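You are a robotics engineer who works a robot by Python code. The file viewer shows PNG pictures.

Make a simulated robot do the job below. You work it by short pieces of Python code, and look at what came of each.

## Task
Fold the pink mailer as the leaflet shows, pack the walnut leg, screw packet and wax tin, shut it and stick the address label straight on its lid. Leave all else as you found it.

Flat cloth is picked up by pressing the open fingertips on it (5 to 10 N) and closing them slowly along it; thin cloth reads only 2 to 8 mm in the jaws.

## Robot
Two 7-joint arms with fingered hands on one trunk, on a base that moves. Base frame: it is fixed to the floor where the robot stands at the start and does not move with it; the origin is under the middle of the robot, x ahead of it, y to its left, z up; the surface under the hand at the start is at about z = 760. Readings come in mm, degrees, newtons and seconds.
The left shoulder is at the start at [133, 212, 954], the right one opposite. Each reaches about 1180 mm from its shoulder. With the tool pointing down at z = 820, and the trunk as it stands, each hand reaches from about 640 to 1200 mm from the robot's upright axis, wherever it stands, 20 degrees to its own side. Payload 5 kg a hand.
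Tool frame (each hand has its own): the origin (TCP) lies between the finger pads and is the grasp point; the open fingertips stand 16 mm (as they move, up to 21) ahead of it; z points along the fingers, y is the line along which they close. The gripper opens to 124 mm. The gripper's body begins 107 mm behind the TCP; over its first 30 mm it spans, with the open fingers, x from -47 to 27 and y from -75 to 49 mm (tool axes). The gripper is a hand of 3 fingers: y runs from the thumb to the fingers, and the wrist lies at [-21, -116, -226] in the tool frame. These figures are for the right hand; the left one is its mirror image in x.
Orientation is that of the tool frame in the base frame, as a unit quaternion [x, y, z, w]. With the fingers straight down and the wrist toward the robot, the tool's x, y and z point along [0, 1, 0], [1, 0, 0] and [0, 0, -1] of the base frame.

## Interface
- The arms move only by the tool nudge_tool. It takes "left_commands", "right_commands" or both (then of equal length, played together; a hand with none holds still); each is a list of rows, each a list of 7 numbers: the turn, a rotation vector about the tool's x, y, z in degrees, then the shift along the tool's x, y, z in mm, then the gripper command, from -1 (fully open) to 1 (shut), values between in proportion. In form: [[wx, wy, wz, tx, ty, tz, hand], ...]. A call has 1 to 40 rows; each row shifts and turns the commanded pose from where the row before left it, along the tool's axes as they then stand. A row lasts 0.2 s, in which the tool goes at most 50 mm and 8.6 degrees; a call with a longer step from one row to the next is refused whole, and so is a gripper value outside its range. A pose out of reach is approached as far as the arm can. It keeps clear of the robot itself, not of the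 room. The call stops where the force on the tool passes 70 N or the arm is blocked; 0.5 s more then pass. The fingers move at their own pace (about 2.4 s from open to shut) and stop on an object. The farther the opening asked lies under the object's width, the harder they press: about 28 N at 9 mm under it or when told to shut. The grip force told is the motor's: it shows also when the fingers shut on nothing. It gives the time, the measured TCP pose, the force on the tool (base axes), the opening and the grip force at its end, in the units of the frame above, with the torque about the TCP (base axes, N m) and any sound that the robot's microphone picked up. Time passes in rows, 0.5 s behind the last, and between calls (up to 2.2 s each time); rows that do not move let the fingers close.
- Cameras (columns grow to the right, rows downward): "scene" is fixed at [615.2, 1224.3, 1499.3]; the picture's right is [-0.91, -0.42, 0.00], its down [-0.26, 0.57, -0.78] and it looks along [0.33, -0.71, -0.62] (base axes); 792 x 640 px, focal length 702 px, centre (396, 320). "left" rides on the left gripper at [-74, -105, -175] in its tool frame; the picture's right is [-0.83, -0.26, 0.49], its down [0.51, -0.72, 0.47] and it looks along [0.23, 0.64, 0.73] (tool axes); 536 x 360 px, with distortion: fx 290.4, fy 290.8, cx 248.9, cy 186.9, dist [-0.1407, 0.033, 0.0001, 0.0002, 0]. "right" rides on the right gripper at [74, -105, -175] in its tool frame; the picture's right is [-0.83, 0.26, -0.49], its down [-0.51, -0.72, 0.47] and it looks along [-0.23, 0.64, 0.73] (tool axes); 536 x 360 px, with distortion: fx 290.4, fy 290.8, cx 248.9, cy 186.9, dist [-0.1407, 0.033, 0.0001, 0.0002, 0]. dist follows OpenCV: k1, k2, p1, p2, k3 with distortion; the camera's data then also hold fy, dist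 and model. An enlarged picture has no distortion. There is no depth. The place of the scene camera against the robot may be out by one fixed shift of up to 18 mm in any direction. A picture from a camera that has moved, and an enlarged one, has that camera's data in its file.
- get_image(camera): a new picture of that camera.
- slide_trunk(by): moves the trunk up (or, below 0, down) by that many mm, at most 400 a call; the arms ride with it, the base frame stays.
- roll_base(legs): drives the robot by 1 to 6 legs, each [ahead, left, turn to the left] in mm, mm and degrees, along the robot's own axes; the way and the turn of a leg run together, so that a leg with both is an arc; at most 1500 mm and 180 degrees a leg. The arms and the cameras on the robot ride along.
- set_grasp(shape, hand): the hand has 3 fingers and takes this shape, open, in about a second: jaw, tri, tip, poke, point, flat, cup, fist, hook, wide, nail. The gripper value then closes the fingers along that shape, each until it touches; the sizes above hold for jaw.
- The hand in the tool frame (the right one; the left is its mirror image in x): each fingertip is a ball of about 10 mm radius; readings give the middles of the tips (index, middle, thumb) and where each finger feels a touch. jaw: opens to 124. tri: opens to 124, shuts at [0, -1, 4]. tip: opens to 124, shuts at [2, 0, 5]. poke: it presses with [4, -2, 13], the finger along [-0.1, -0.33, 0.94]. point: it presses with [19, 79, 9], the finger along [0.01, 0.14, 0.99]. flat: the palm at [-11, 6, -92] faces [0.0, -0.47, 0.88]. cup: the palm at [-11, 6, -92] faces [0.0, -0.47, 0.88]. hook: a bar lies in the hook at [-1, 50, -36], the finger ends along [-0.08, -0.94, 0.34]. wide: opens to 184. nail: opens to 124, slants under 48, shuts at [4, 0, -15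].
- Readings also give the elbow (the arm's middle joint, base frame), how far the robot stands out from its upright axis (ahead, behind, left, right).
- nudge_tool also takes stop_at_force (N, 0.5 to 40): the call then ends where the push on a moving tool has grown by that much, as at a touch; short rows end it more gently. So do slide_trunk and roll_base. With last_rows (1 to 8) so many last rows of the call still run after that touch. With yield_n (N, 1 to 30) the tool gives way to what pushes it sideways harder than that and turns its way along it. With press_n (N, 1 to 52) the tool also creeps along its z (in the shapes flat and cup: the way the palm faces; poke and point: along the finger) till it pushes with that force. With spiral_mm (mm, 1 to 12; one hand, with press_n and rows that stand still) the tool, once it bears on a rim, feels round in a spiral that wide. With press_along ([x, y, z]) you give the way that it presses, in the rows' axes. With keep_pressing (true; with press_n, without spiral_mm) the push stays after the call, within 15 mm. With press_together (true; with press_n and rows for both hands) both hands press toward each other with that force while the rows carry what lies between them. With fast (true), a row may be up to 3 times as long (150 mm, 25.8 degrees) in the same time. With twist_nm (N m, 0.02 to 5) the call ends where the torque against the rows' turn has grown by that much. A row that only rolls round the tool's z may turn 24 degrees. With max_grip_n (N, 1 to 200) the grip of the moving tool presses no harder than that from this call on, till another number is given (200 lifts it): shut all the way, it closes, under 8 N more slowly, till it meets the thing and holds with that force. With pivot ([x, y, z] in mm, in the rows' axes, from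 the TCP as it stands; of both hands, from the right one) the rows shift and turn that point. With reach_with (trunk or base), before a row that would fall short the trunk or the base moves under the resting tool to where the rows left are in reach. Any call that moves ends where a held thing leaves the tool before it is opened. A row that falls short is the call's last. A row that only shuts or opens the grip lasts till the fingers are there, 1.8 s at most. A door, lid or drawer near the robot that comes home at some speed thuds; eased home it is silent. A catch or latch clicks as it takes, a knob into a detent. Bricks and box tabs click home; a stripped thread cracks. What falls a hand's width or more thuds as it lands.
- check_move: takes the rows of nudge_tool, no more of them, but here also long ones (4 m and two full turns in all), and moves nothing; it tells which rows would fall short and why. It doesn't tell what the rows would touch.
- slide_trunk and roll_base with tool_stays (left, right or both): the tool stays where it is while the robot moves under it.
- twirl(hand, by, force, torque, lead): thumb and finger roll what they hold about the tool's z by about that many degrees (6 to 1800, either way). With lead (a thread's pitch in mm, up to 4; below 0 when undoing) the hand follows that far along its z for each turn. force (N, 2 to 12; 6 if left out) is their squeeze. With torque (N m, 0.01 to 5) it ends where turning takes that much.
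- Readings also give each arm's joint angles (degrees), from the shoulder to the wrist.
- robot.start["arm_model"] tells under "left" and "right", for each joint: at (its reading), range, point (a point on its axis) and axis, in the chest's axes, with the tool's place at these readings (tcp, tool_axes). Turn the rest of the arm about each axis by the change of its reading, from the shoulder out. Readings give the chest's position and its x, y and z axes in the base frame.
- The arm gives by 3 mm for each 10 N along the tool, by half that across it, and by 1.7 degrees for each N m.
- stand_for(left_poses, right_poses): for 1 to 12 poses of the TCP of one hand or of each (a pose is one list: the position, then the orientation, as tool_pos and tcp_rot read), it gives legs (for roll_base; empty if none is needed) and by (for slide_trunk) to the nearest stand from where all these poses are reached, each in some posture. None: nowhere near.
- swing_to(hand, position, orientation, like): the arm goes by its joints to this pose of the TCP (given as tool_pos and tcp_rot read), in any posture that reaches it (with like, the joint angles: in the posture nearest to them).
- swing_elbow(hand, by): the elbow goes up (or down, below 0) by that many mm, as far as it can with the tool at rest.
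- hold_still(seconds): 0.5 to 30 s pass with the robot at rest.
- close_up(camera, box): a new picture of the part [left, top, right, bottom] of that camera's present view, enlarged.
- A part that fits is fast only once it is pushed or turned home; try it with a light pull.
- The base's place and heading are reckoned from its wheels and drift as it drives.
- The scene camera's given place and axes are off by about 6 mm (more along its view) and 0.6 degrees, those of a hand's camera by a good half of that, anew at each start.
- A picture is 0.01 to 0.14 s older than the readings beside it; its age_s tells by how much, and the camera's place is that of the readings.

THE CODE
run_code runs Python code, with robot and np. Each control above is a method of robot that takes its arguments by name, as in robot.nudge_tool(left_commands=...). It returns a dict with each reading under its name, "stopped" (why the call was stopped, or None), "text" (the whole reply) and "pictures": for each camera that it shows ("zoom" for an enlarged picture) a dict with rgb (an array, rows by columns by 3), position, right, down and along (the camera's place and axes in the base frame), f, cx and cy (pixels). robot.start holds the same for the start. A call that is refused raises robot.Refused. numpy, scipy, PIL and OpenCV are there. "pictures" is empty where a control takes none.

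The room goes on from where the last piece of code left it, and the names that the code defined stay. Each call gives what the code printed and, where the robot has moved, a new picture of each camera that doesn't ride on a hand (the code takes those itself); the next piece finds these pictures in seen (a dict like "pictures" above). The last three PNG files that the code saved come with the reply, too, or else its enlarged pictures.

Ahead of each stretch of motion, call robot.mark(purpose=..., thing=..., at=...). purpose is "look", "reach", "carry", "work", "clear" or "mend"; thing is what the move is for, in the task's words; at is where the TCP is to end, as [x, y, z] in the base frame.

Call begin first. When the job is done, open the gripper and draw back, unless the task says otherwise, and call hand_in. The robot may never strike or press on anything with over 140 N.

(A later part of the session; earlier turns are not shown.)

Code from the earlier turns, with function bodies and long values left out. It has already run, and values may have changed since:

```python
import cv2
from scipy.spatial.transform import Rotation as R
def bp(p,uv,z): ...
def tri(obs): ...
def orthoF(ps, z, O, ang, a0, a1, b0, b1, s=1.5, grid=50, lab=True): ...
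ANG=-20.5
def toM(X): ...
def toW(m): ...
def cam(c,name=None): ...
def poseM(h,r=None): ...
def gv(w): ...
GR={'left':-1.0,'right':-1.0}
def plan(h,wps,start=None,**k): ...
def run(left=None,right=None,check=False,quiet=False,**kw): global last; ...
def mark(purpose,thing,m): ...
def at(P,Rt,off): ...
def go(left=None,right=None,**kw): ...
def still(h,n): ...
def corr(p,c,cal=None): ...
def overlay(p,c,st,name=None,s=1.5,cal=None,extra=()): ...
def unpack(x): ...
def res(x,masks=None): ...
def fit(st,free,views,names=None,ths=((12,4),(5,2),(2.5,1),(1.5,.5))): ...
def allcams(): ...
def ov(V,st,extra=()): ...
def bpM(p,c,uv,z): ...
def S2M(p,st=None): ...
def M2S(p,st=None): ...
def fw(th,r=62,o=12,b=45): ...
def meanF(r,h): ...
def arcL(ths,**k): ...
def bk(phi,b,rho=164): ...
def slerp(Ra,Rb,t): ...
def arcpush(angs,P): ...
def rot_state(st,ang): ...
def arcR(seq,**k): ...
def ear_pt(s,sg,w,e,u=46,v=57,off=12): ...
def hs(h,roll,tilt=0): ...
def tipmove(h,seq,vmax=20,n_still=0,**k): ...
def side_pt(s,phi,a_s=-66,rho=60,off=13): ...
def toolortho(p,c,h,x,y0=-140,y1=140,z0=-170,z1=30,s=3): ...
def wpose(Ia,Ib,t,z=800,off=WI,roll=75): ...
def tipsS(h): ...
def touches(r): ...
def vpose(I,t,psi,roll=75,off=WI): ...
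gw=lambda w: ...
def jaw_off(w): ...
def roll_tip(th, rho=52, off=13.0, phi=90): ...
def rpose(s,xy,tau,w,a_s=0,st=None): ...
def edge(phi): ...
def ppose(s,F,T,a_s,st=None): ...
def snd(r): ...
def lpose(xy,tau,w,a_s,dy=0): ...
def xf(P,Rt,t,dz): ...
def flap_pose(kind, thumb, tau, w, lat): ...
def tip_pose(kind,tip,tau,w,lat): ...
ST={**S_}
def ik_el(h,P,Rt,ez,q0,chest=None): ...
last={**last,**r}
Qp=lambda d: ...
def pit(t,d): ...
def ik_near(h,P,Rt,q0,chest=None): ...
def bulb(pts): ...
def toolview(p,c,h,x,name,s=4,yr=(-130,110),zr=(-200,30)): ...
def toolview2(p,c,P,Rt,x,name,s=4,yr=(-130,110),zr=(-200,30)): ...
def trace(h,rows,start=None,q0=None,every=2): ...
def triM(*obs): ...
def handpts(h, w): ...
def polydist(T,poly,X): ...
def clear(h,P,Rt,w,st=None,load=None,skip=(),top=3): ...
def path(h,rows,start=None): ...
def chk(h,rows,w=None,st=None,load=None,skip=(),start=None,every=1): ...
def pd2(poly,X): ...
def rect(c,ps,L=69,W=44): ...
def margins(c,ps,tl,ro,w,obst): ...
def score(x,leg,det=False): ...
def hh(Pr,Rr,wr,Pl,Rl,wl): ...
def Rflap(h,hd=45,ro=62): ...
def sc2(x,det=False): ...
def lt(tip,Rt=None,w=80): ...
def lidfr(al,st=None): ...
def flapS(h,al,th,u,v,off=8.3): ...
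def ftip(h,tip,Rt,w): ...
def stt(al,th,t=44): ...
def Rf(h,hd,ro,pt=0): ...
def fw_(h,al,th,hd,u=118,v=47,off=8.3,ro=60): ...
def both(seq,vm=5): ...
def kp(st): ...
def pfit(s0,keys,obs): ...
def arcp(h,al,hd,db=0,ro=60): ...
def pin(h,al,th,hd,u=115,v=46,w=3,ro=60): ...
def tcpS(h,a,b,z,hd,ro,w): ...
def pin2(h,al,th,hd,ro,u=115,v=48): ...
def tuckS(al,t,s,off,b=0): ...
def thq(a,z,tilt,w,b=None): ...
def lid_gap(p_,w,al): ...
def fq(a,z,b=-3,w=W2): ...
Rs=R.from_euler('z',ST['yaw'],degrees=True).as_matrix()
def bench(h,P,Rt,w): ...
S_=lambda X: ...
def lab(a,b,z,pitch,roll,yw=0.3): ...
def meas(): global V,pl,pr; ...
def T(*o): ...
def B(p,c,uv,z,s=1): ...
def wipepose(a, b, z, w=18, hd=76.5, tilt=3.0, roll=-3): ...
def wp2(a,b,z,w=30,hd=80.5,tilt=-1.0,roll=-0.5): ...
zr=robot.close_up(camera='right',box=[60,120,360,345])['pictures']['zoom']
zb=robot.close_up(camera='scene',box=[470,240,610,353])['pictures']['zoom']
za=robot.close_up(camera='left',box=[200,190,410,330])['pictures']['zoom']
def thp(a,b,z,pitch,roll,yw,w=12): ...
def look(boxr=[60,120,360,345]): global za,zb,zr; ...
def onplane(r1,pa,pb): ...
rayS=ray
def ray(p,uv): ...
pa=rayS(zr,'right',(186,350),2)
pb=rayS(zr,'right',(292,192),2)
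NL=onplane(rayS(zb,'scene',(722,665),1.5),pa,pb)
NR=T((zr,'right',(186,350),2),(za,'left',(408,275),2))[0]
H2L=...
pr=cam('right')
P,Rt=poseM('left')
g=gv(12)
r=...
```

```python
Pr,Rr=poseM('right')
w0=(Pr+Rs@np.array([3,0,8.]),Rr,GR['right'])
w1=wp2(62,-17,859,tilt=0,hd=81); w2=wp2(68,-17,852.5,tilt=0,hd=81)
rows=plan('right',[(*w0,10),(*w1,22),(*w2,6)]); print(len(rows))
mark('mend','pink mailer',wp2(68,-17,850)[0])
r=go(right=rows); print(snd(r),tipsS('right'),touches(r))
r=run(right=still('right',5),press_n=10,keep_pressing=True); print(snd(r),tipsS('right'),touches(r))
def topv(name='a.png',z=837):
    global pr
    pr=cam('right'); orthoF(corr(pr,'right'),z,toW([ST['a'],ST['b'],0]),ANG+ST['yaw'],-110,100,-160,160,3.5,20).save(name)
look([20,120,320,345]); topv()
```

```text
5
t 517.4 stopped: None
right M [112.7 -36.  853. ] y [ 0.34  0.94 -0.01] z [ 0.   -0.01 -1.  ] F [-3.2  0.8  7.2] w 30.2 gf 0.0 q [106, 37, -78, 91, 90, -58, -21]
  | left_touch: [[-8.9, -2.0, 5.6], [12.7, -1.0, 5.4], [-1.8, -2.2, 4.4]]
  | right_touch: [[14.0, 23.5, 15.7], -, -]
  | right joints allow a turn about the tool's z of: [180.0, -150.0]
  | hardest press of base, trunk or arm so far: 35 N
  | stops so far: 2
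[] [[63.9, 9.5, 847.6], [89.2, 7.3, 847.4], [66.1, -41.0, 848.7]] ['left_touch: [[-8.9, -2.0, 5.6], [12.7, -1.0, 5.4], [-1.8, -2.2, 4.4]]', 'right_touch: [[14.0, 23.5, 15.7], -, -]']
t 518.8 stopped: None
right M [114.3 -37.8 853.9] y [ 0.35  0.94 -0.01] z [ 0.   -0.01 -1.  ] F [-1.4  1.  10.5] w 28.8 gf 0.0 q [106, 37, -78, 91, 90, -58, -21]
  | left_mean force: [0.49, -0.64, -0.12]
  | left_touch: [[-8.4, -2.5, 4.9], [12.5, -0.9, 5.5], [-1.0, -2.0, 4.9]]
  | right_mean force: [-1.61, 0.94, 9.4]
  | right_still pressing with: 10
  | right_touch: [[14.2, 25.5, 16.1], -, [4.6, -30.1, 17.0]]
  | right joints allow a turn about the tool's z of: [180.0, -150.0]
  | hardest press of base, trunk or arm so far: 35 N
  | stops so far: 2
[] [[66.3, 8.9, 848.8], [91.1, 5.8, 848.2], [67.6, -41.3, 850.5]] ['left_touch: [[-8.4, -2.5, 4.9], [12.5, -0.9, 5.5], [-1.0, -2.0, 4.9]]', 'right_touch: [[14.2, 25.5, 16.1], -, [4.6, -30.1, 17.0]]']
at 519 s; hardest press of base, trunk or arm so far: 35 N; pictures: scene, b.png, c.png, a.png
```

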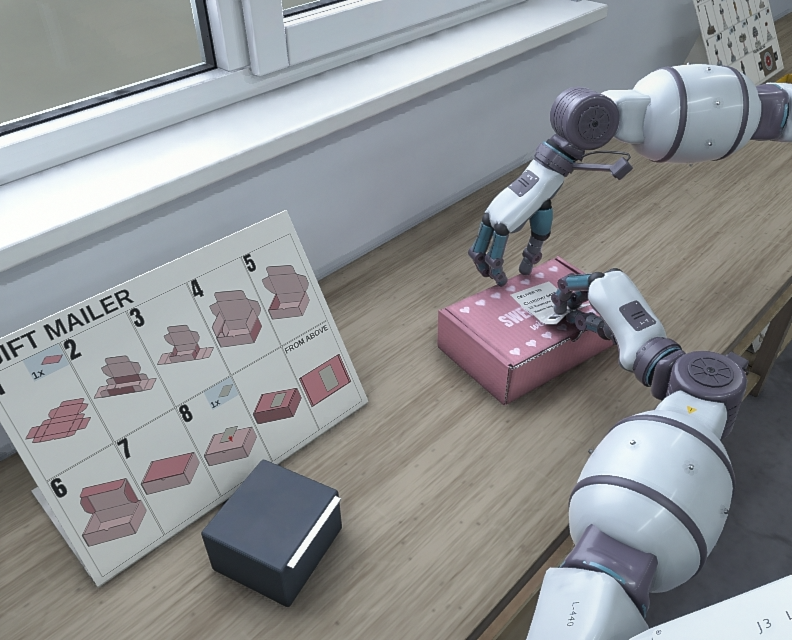

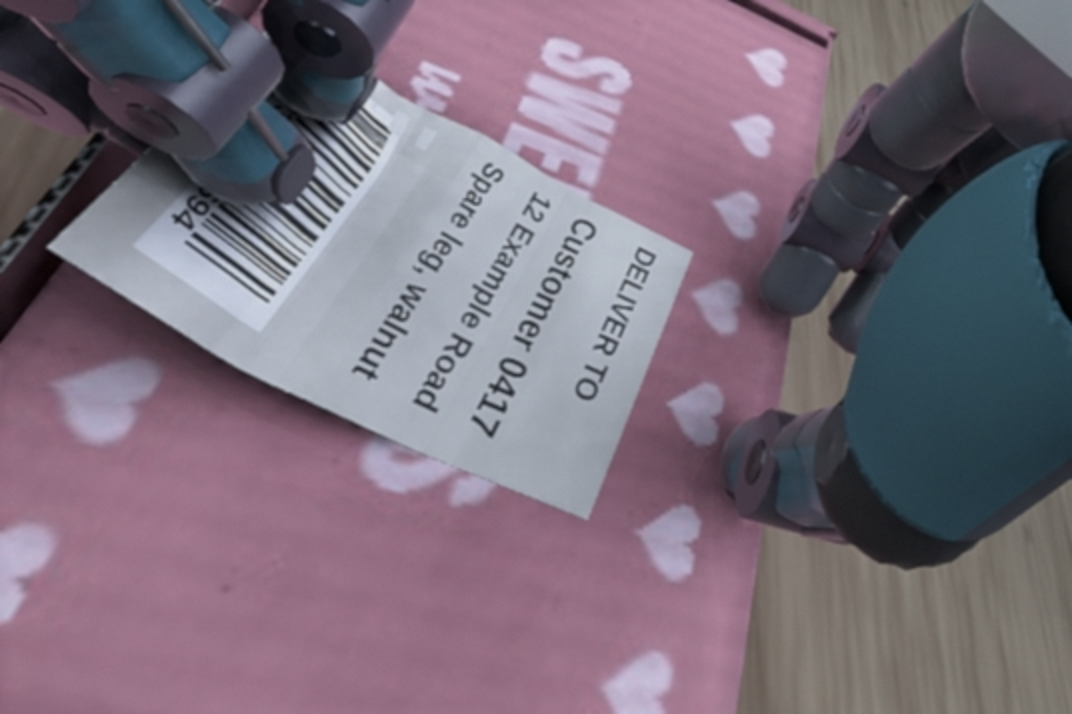

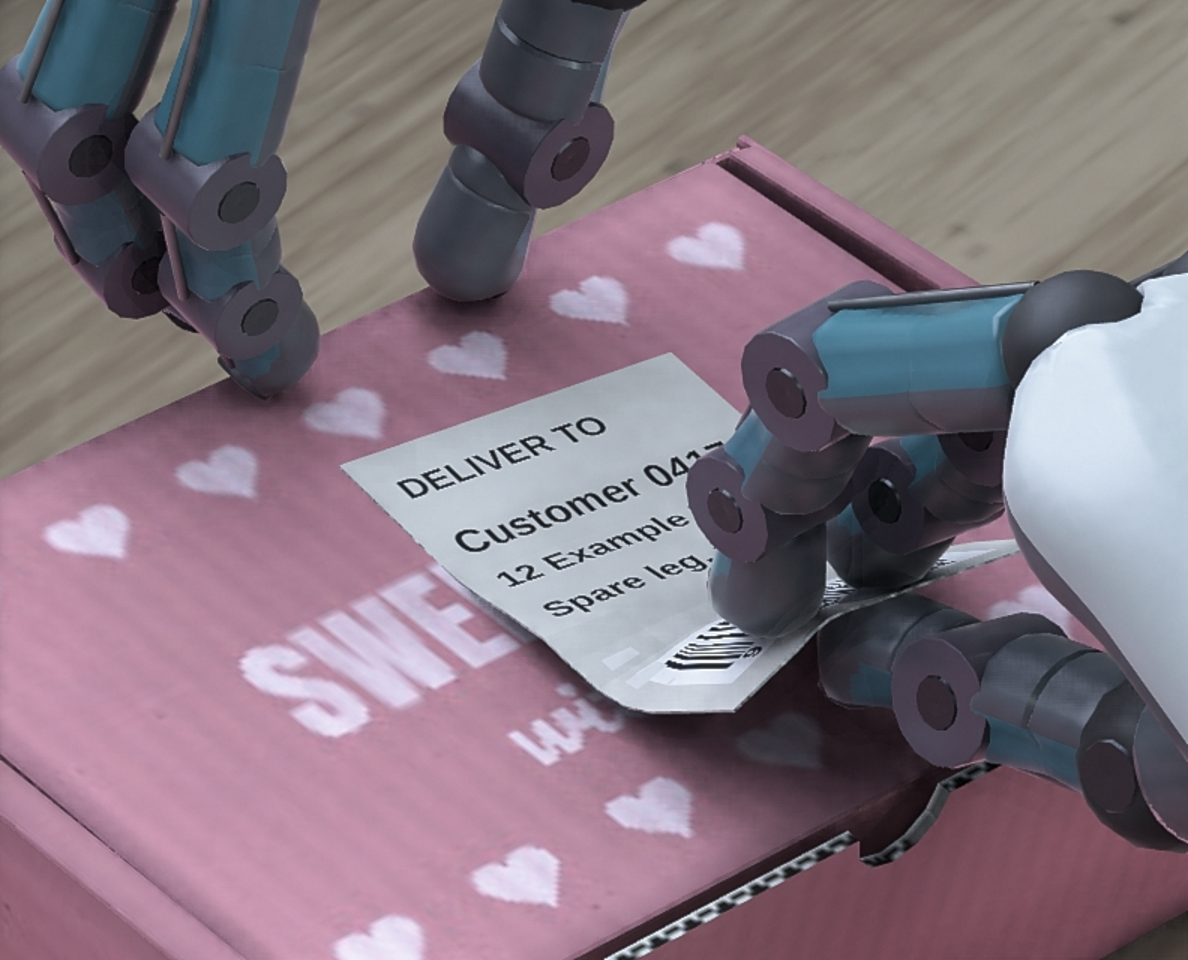

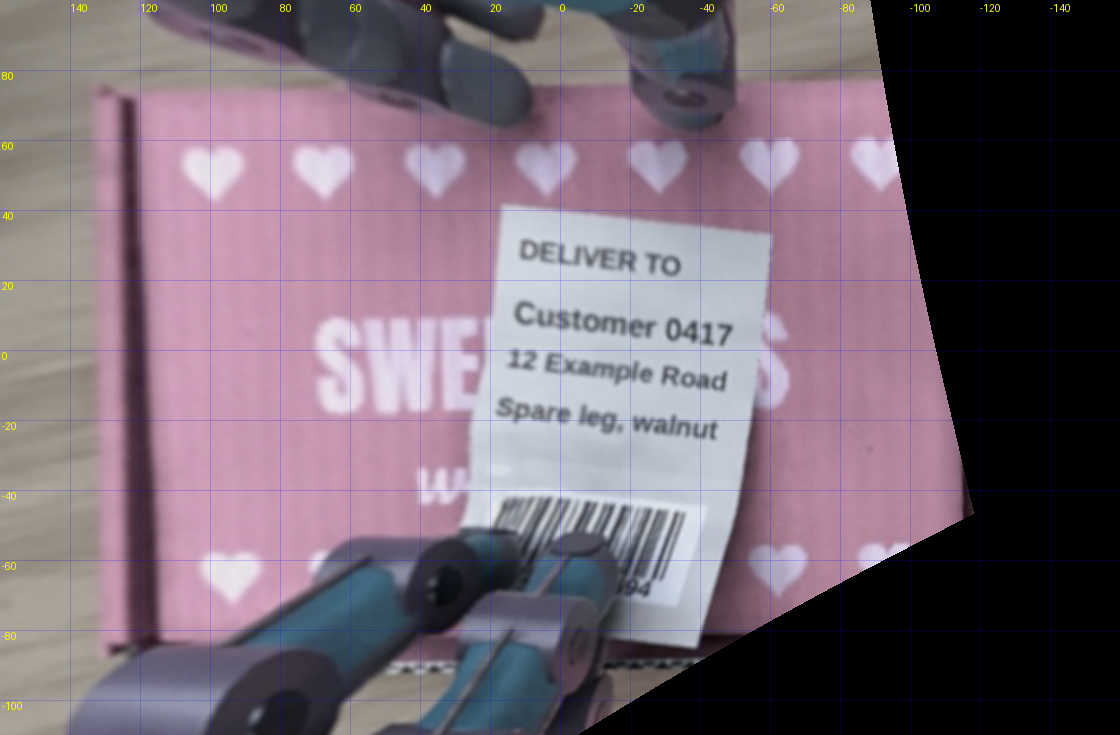

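```python
PIN=np.array([0,-1.5,4.5])
def pinchS():
    P,Rt=poseM('left'); return M2S(P+Rt@PIN)
def lmove(a,b,z,dyaw,Rt0=None):
    Rt0=poseM('left')[1] if Rt0 is None else Rt0
    Rt=R.from_euler('z',dyaw,degrees=True).as_matrix()@Rt0; return (at(S2M([a,b,z]),Rt,PIN),Rt,1)
p=pinchS(); print(p)
w_=lmove(p[0]+8,p[1]-11,p[2]+1,8)
print(bench('left',w_[0],w_[1],0),clear('left',w_[0],w_[1],0))
rows=plan('left',[(*w_,2.5)],wmax=2)
mark('mend','address label',w_[0])
r=go(left=rows+[[0,0,0,0,0,0,1]]*2,stop_at_force=7); print(snd(r),pinchS(),touches(r))
look([20,120,320,345]); topv()
```

```text
[-61.63913831 -13.06276258 860.05025391]
((86, 'thumbtip'), (412, 'flange')) [(9, 'f', 'thumbtip'), (10, 'lid', 'thumbtip'), (12, 't', 'thumbtip')]
t 520.9 stopped: None
left M [-13.2 -18.7 865.4] y [ 0.62 -0.04  0.79] z [ 0.77 -0.14 -0.62] F [-0.3  3.5  0.2] w 0.1 gf 5.5 q [72, 38, -77, 130, -38, -76, 85]
  | left_mean force: [1.26, 2.99, 0.13]
  | left_touch: [[-8.5, -2.3, 3.2], [14.0, 0.1, 2.7], [-0.3, -4.1, 7.0]]
  | right_mean force: [-0.63, -0.48, 10.78]
  | right_still pressing with: 10
  | right_touch: [[14.5, 24.6, 16.2], -, -]
  | left joints allow a turn about the tool's z of: [140.0, -130.0]
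  | hardest press of base, trunk or arm so far: 35 N
  | stops so far: 2
[] [-54.79386836 -22.94070582 861.44489681] ['left_touch: [[-8.5, -2.3, 3.2], [14.0, 0.1, 2.7], [-0.3, -4.1, 7.0]]', 'right_touch: [[14.5, 24.6, 16.2], -, -]']
at 521 s; hardest press of base, trunk or arm so far: 35 N; pictures: scene, b.png, c.png, a.png
```

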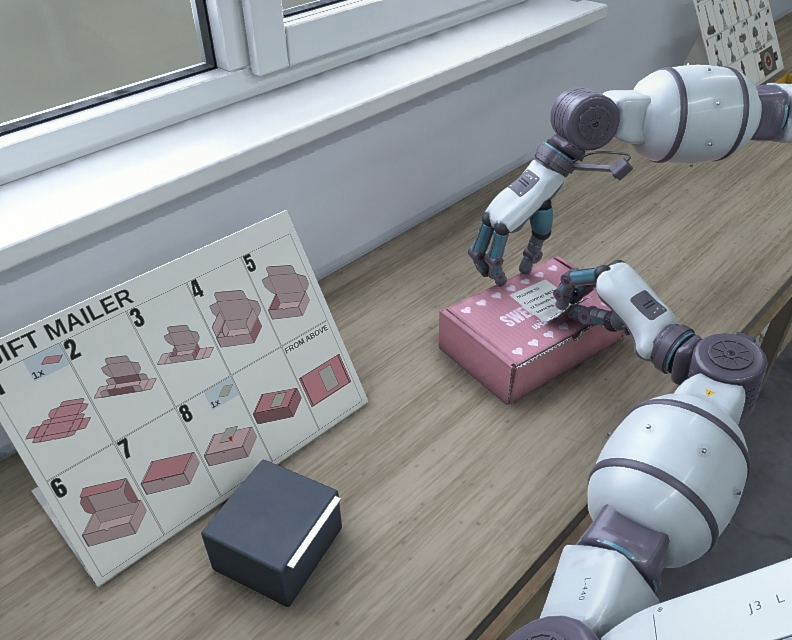

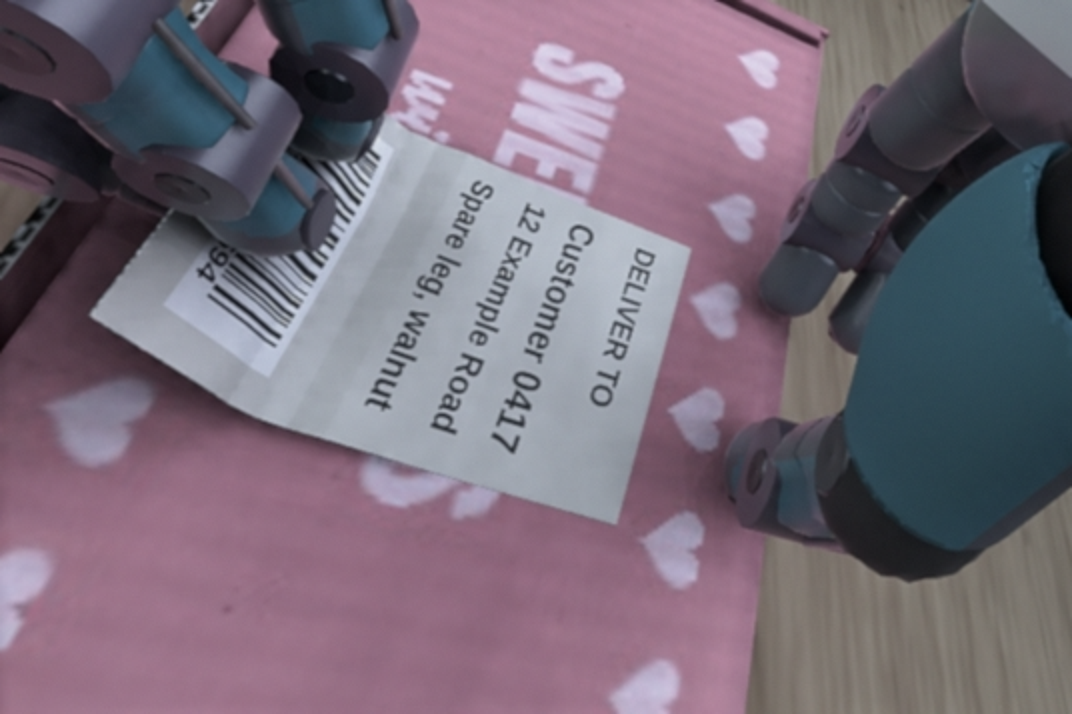

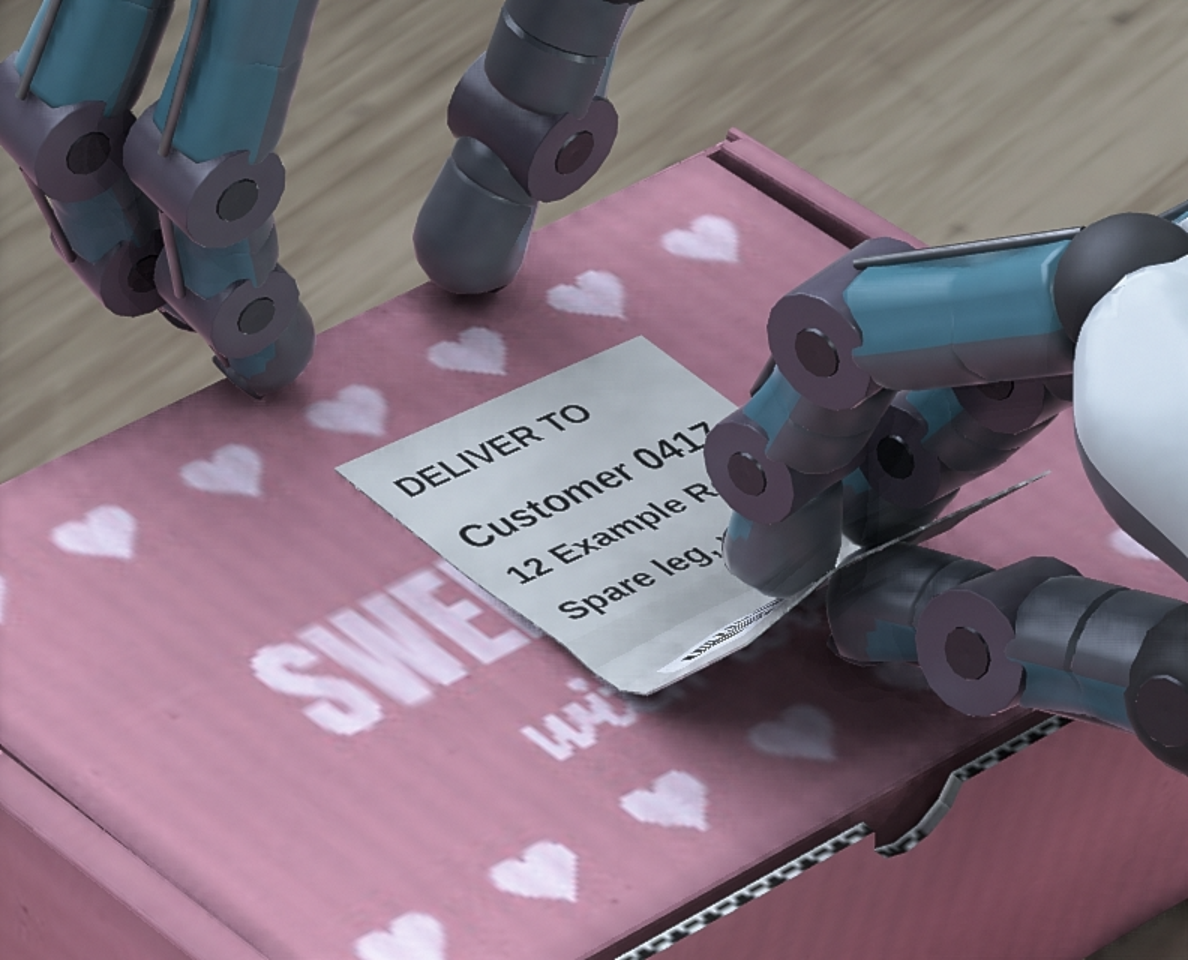

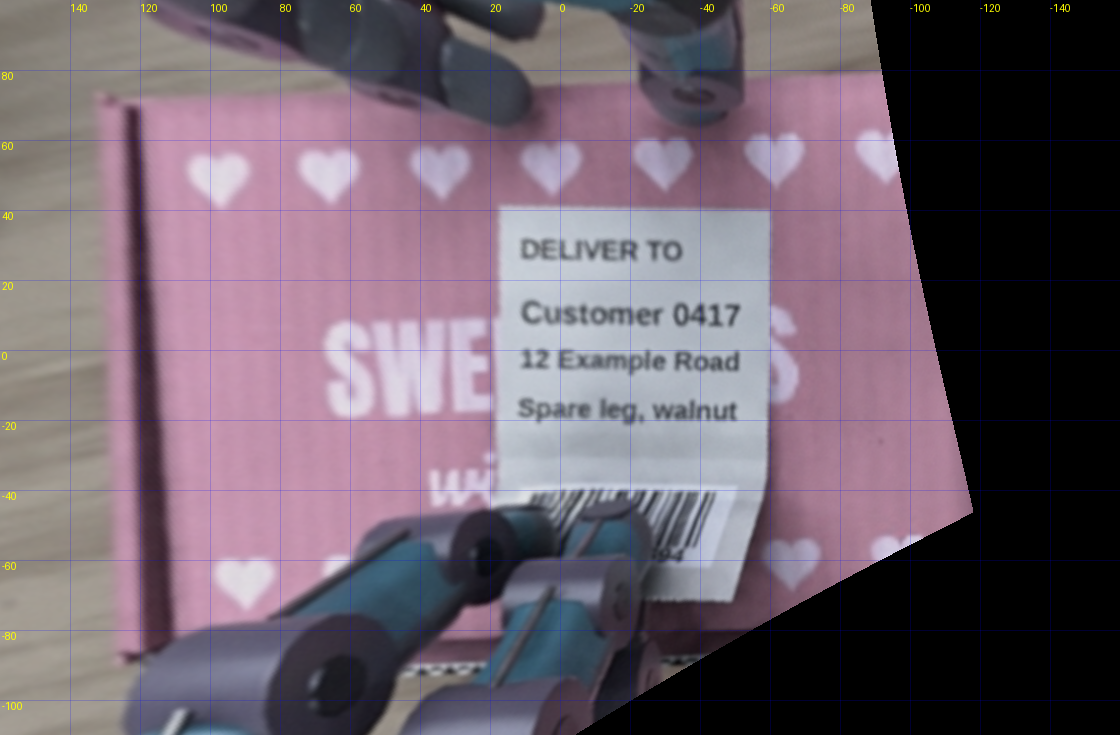

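```python
p=pinchS(); print(p)
w1=lmove(-55,-23.5,857.3,0); w2=lmove(-46,-24.5,857.3,0.5)
print(clear('left',w1[0],w1[1],0))
mark('mend','address label',w2[0])
r=run(right=still('right',3),press_n=16,keep_pressing=True,quiet=True)
rows=plan('left',[(*w1,2.5),(*w2,1.6)],wmax=2)
r=go(left=[[0,0,0,0,0,0,1]]+rows+[[0,0,0,0,0,0,1]]*2,stop_at_force=12,max_grip_n=10); print(snd(r),pinchS(),touches(r))
look([20,120,320,345]); topv()
```

```text
[-54.79386836 -22.94070582 861.44489681]
[(5, 'f', 'thumbtip'), (6, 'lid', 'thumbtip'), (8, 't', 'thumbtip')]
t 524.4 stopped: None
left M [ -6.6 -22.3 862.6] y [ 0.62 -0.04  0.79] z [ 0.78 -0.13 -0.62] F [-4.4  7.7  5.1] w 0.1 gf 10.3 q [73, 38, -78, 128, -38, -76, 85]
  | left_mean force: [-2.84, 8.84, 6.17]
  | left_touch: [[-8.1, -0.7, 2.0], [15.1, 1.4, 2.4], [-0.2, -2.7, 5.8]]
  | right_mean force: [0.93, -2.04, 16.32]
  | right_still pressing with: 16
  | right_touch: [[12.9, 24.6, 16.2], -, [3.8, -29.3, 17.7]]
  | left joints allow a turn about the tool's z of: [130.0, -140.0]
  | hardest press of base, trunk or arm so far: 35 N
  | stops so far: 2
[] [-47.61838717 -25.18170584 858.64959189] ['left_touch: [[-8.1, -0.7, 2.0], [15.1, 1.4, 2.4], [-0.2, -2.7, 5.8]]', 'right_touch: [[12.9, 24.6, 16.2], -, [3.8, -29.3, 17.7]]']
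at 524 s; hardest press of base, trunk or arm so far: 35 N; pictures: scene, b.png, c.png, a.png
```

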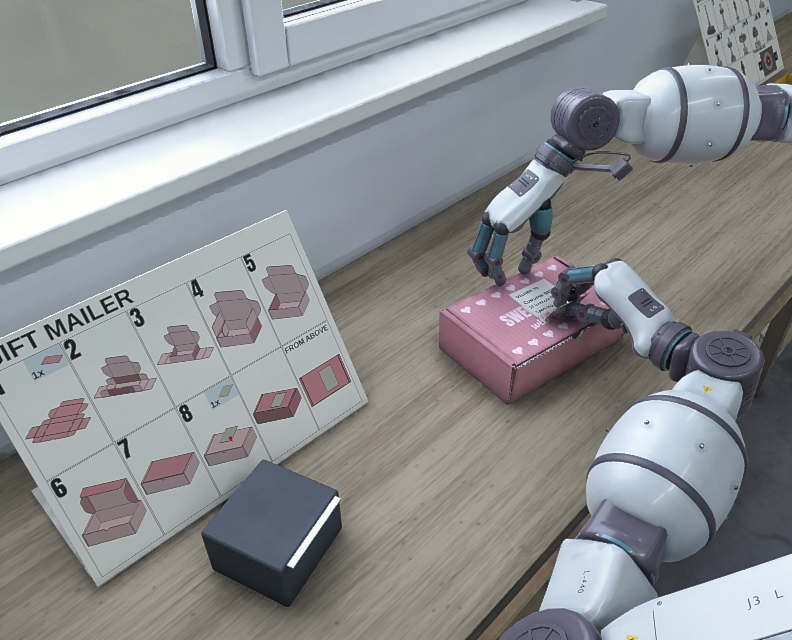

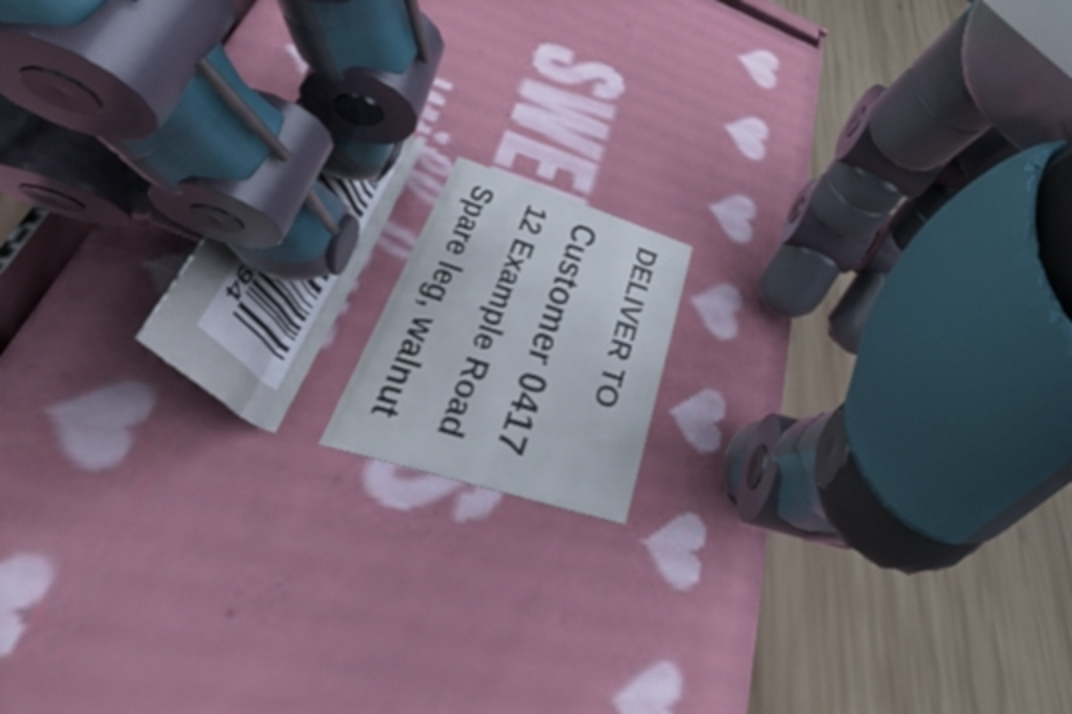

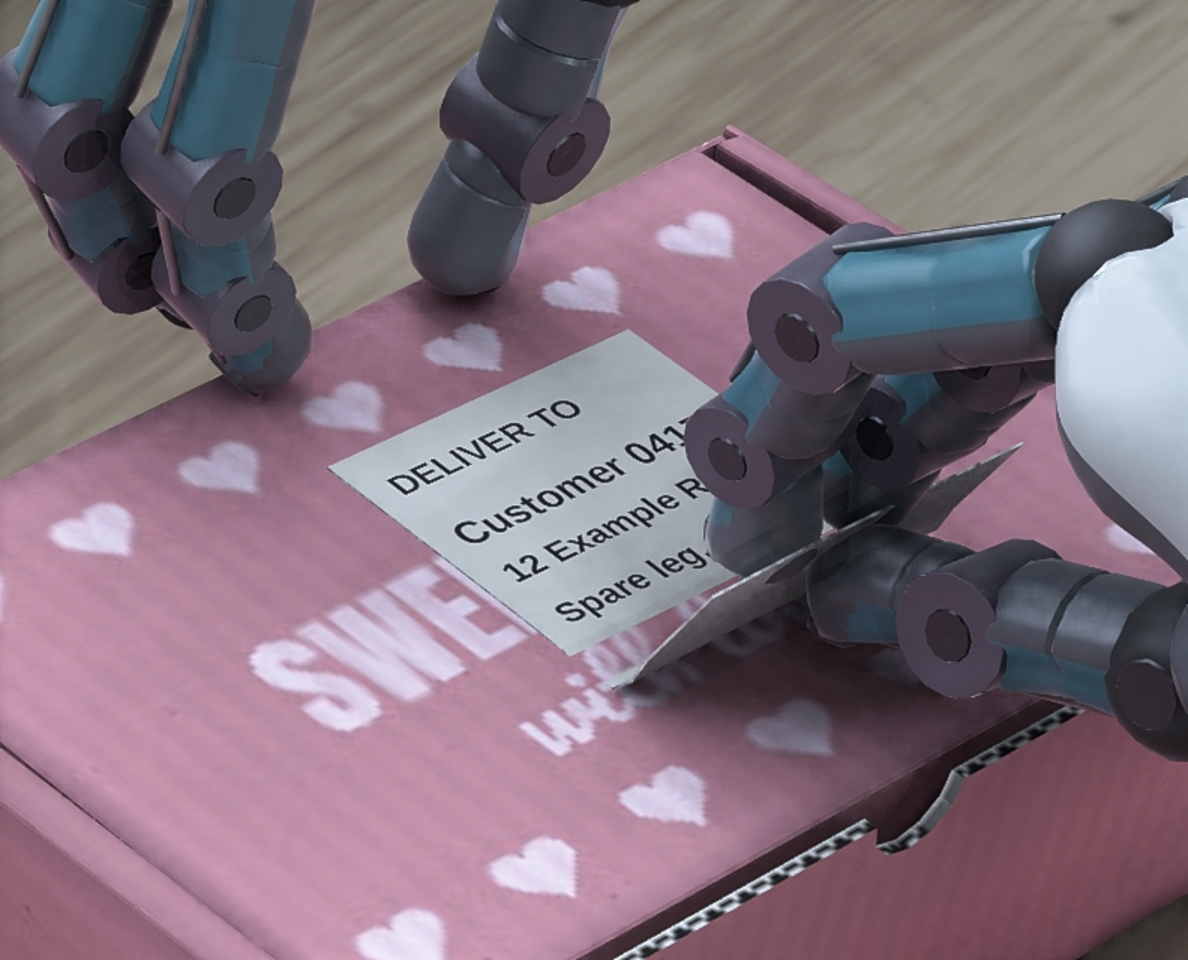

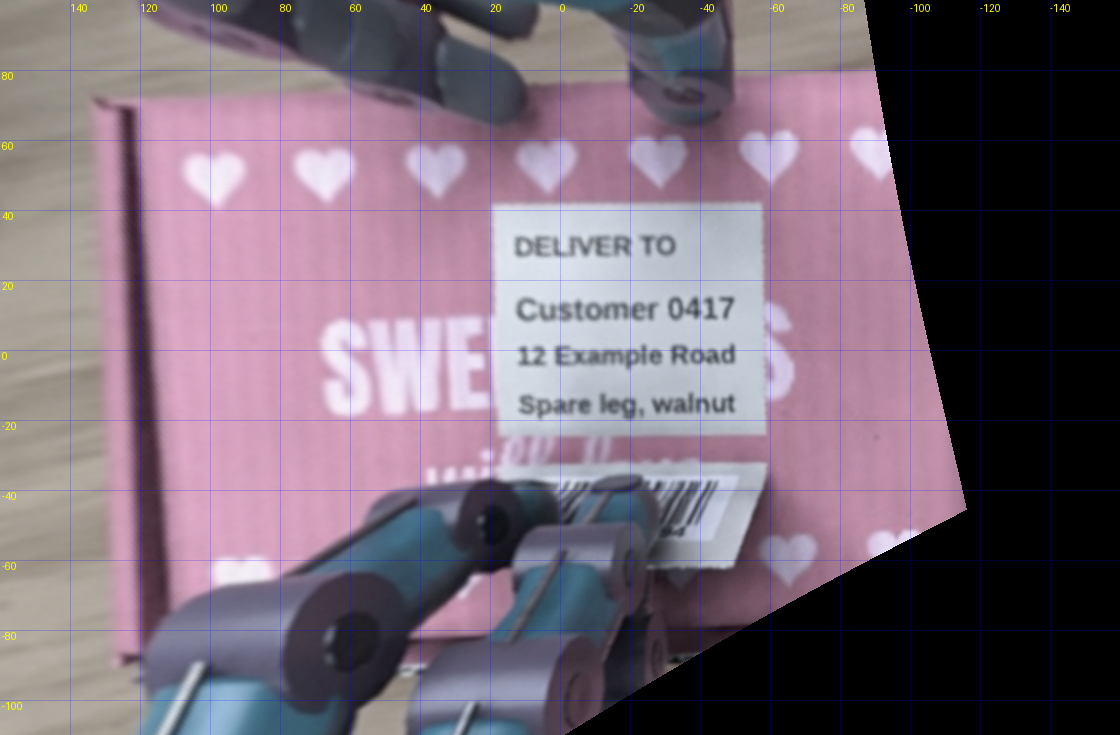

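```python
P,Rt=poseM('left')
d1=Rt.T@(Rs@np.array([-3.5,2.5,1.5]))
L=[[0,0,0,*d1.tolist(),1],[0,0,0,0,3,-1,gv(12)],[0,0,0,0,3,-1,gv(12)]]
Pl=P+Rt@(d1+np.array([0,6,-2]))
for a in [0,-5,-10,-15]:
    w_=wp2(a,-19,849,tilt=0,hd=82); print(a,hh(w_[0],w_[1],30,Pl,Rt,12))
Pr,Rr=poseM('right')
w0=(Pr+Rs@np.array([-3,0,8.]),Rr,GR['right'])
w1=wp2(38,-18,858,tilt=0.3,hd=82,roll=-3); w2=wp2(34,-18,853,tilt=0.3,hd=82,roll=-3)
Rr_=still('right',3)+plan('right',[(*w0,10),(*w1,16),(*w2,4)])
mark('mend','address label',w2[0])
r=go(left=L+[[0,0,0,0,0,0,gv(12)]]*(len(Rr_)-3),right=Rr_); print(snd(r),tipsS('left'),tipsS('right'),touches(r))
look([40,120,340,345])
```

```text
0 (24, 'thumb2', 'indextip')
-5 (20, 'thumb2', 'indextip')
-10 (16, 'thumb2', 'indextip')
-15 (13, 'thumb2', 'indextip')
t 526.5 stopped: None
left M [ -5.4 -21.5 868.8] y [ 0.62 -0.04  0.79] z [ 0.78 -0.14 -0.61] F [-1.1 -1.7  2.8] w 16.0 gf 0.1 q [73, 38, -77, 129, -38, -76, 84]
right M [ 83.  -33.1 854.5] y [0.33 0.94 0.01] z [ 0.06 -0.01 -1.  ] F [6.2 2.1 9.2] w 30.5 gf 0.0 q [105, 40, -78, 98, 84, -56, -17]
  | left_touch: [-, -, [-2.1, -10.2, 9.1]]
  | right_touch: [[13.1, 26.8, 16.5], -, [5.2, -31.3, 16.2]]
  | left joints allow a turn about the tool's z of: [130.0, -130.0]
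  | right joints allow a turn about the tool's z of: [170.0, -160.0]
  | hardest press of base, trunk or arm so far: 35 N
  | stops so far: 2
[] [[-35.6, -32.4, 878.6], [-36.9, -7.1, 876.8], [-59.2, -26.9, 852.3]] [[35.9, 9.0, 848.7], [59.3, 4.6, 850.1], [36.4, -44.3, 850.2]] ['left_touch: [-, -, [-2.1, -10.2, 9.1]]', 'right_touch: [[13.1, 26.8, 16.5], -, [5.2, -31.3, 16.2]]']
at 527 s; hardest press of base, trunk or arm so far: 35 N; pictures: scene, a.png, b.png, c.png
```

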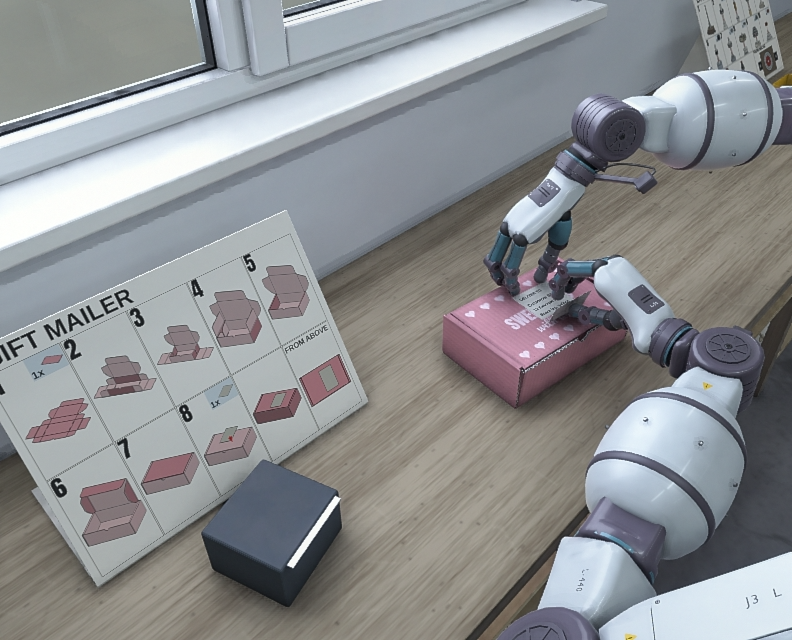

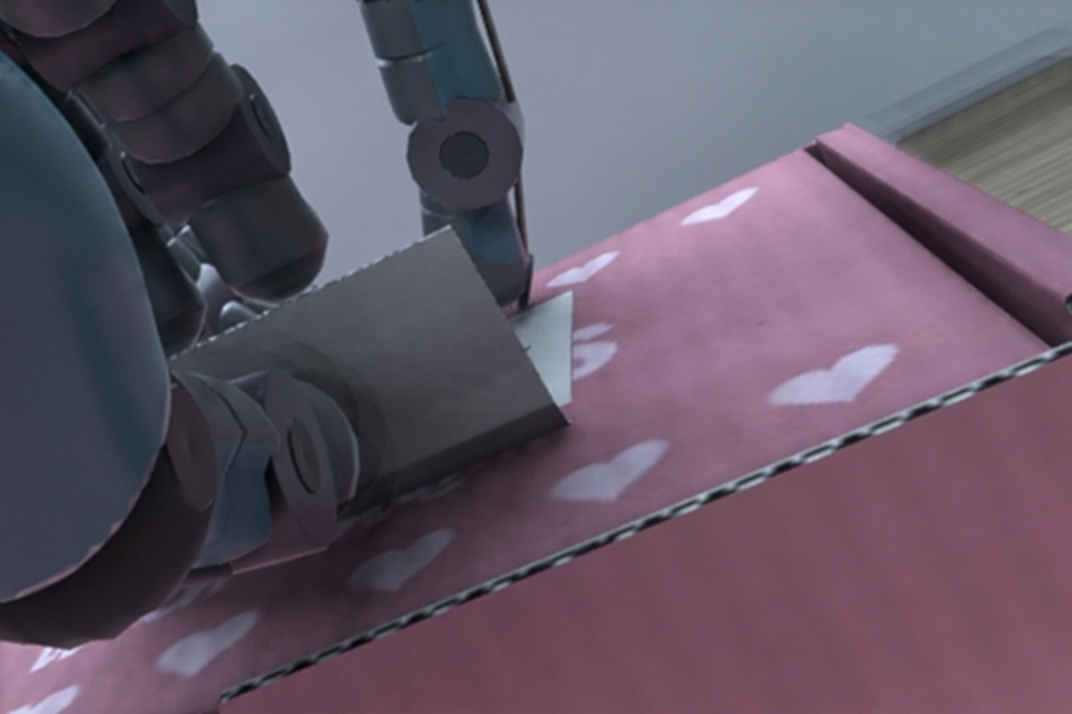

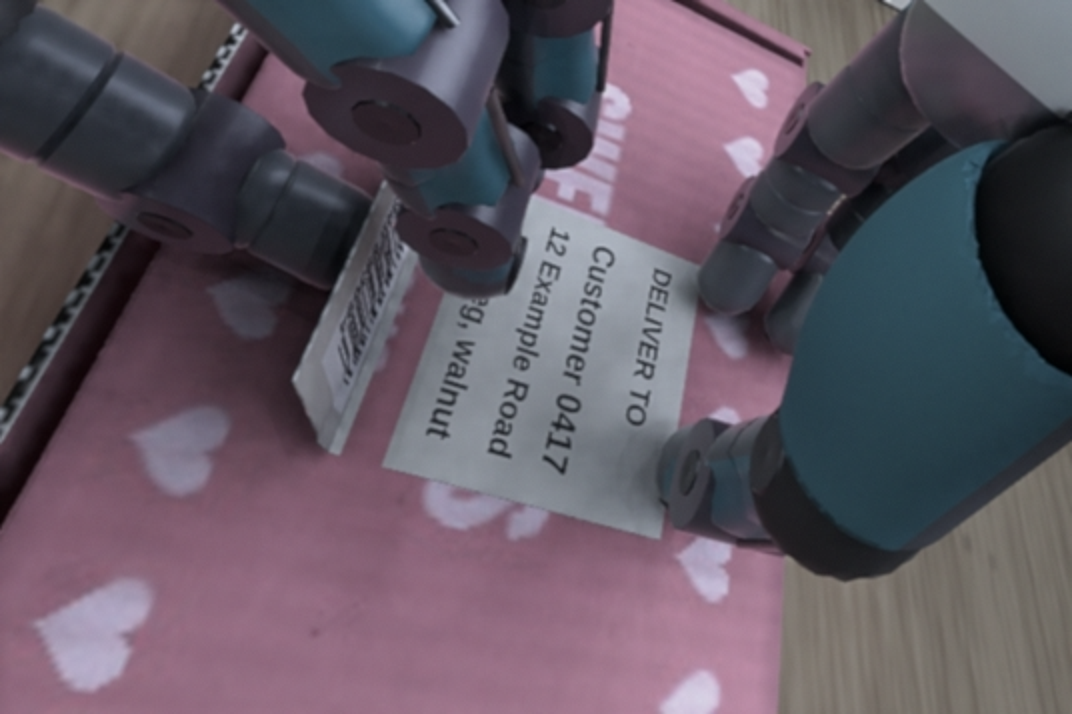

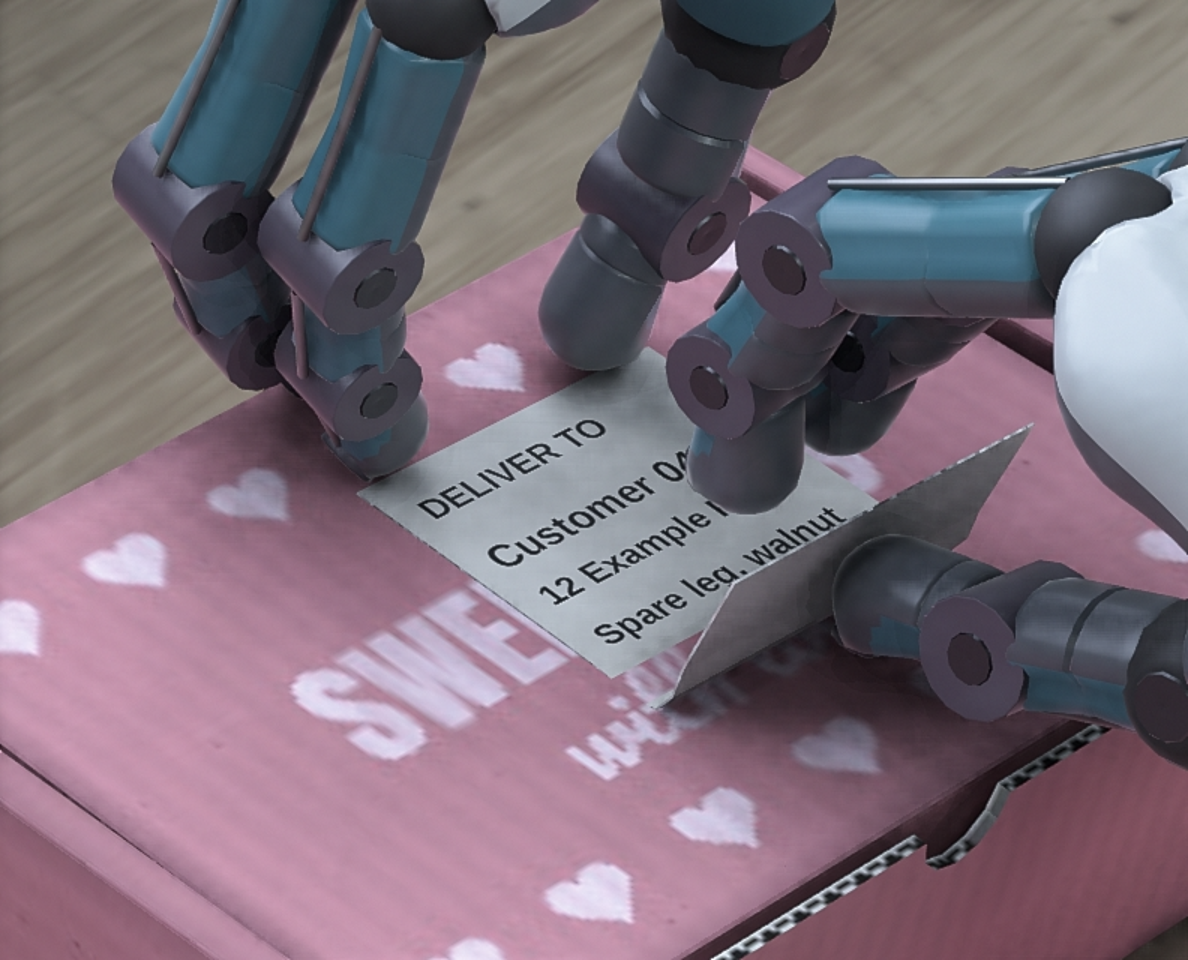

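```python
print('FR',T((zr,'right',(661,539),2),(za,'left',(571,292),2)))
print('FL',B(zb,'scene',(357,493),837,1.5))
print('NR',T((zr,'right',(291,381),2),(za,'left',(450,226),2),(zb,'scene',(1032,424),1.5)))
print('H2R',T((zr,'right',(338,454),2),(za,'left',(570,425),2)))
print('gapR',B(zr,'right',(383,467),836,2))
for uv in [(125,561),(248,495),(485,368)]: print('far hearts scene',B(zb,'scene',uv,838,1.5))
for uv in [(588,893),(714,817),(837,745)]: print('near hearts scene',B(zb,'scene',uv,835,1.5))
P,Rt=poseM('left'); print('contact',M2S(P+Rt@np.array([-2.1,-10.2,9.1])))
topv('a.png')
```

```text
FR (array([ 36.1, -57.8, 835.5]), [0.3, 0.3])
FL [ 32.2  20.5 837. ]
NR (array([-53.3, -61.7, 869.7]), [1.3, 0.6, 1.4])
H2R (array([-39.6, -61.2, 832.7]), [0.3, 0.3])
gapR [-30.6 -61.5 836. ]
far hearts scene [ 39.8  69.8 838. ]
far hearts scene [ 42.3  38.4 838. ]
far hearts scene [ 47.4 -24.6 838. ]
near hearts scene [-74.7  61.2 835. ]
near hearts scene [-72.2  29.4 835. ]
near hearts scene [-70.   -2.1 835. ]
contact [-48.18870845 -26.84548805 855.29242735]
at 527 s; hardest press of base, trunk or arm so far: 35 N; pictures: a.png
```

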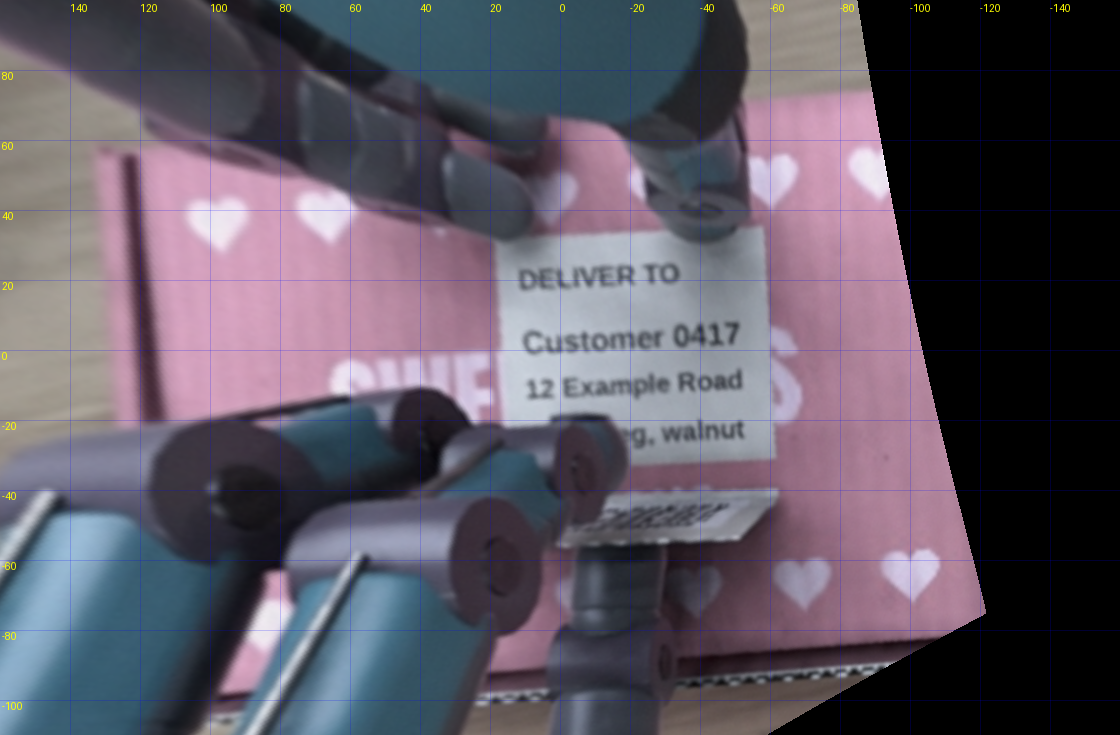

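```python
Pr,Rr=poseM('right')
w0=(Pr+np.array([0,0,12.]),Rr,GR['right'])
w1=wp2(-13,-20.5,862,tilt=0.3,hd=84,roll=-1); w2=wp2(-15,-20.5,855,tilt=0.3,hd=84,roll=-1)
print(hh(w1[0],w1[1],30,*poseM('left'),14),hh(wp2(-15,-20.5,848,tilt=0.3,hd=84,roll=-1)[0],w1[1],30,*poseM('left'),14))
rows=plan('right',[(*w0,6),(*w1,18),(*w2,4)])
mark('work','address label',wp2(-15,-20.5,848)[0])
r=go(right=rows); print(snd(r),tipsS('right'),touches(r))
r=run(right=still('right',7),press_n=16,keep_pressing=True); print(snd(r),tipsS('right'),touches(r))
look([60,120,360,345])
```

```text
(9, 'thumbtip', 'indextip') (11, 'thumb2', 'indextip')
t 528.3 stopped: None
right M [ 32.  -25.7 853.8] y [ 0.3   0.96 -0.  ] z [ 0.01 -0.01 -1.  ] F [-0.3  0.2 -1.1] w 28.3 gf 0.1 q [104, 42, -78, 104, 85, -57, -14]
  | right joints allow a turn about the tool's z of: [170.0, -170.0]
  | hardest press of base, trunk or arm so far: 35 N
  | stops so far: 2
[] [[-18.1, 3.7, 849.0], [6.9, 2.6, 848.4], [-14.3, -47.1, 849.8]] []
t 529.9 stopped: None
right M [ 32.5 -25.4 852.3] y [ 0.29  0.96 -0.  ] z [ 0.01 -0.01 -1.  ] F [ 0.7 -0.4 16.9] w 31.4 gf 0.0 q [104, 42, -78, 104, 85, -57, -14]
  | left_mean force: [-0.2, 0.1, 0.01]
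  | right_mean force: [0.16, -0.49, 13.57]
  | right_still pressing with: 16
  | right_touch: [[13.7, 24.4, 15.4], [-14.9, 20.8, 14.9], [4.3, -30.5, 16.4]]
  | right joints allow a turn about the tool's z of: [170.0, -170.0]
  | hardest press of base, trunk or arm so far: 35 N
  | stops so far: 2
[] [[-17.7, 4.0, 847.5], [5.8, 3.3, 847.4], [-14.8, -46.1, 849.3]] ['right_touch: [[13.7, 24.4, 15.4], [-14.9, 20.8, 14.9], [4.3, -30.5, 16.4]]']
at 530 s; hardest press of base, trunk or arm so far: 35 N; pictures: scene, a.png, b.png, c.png
```

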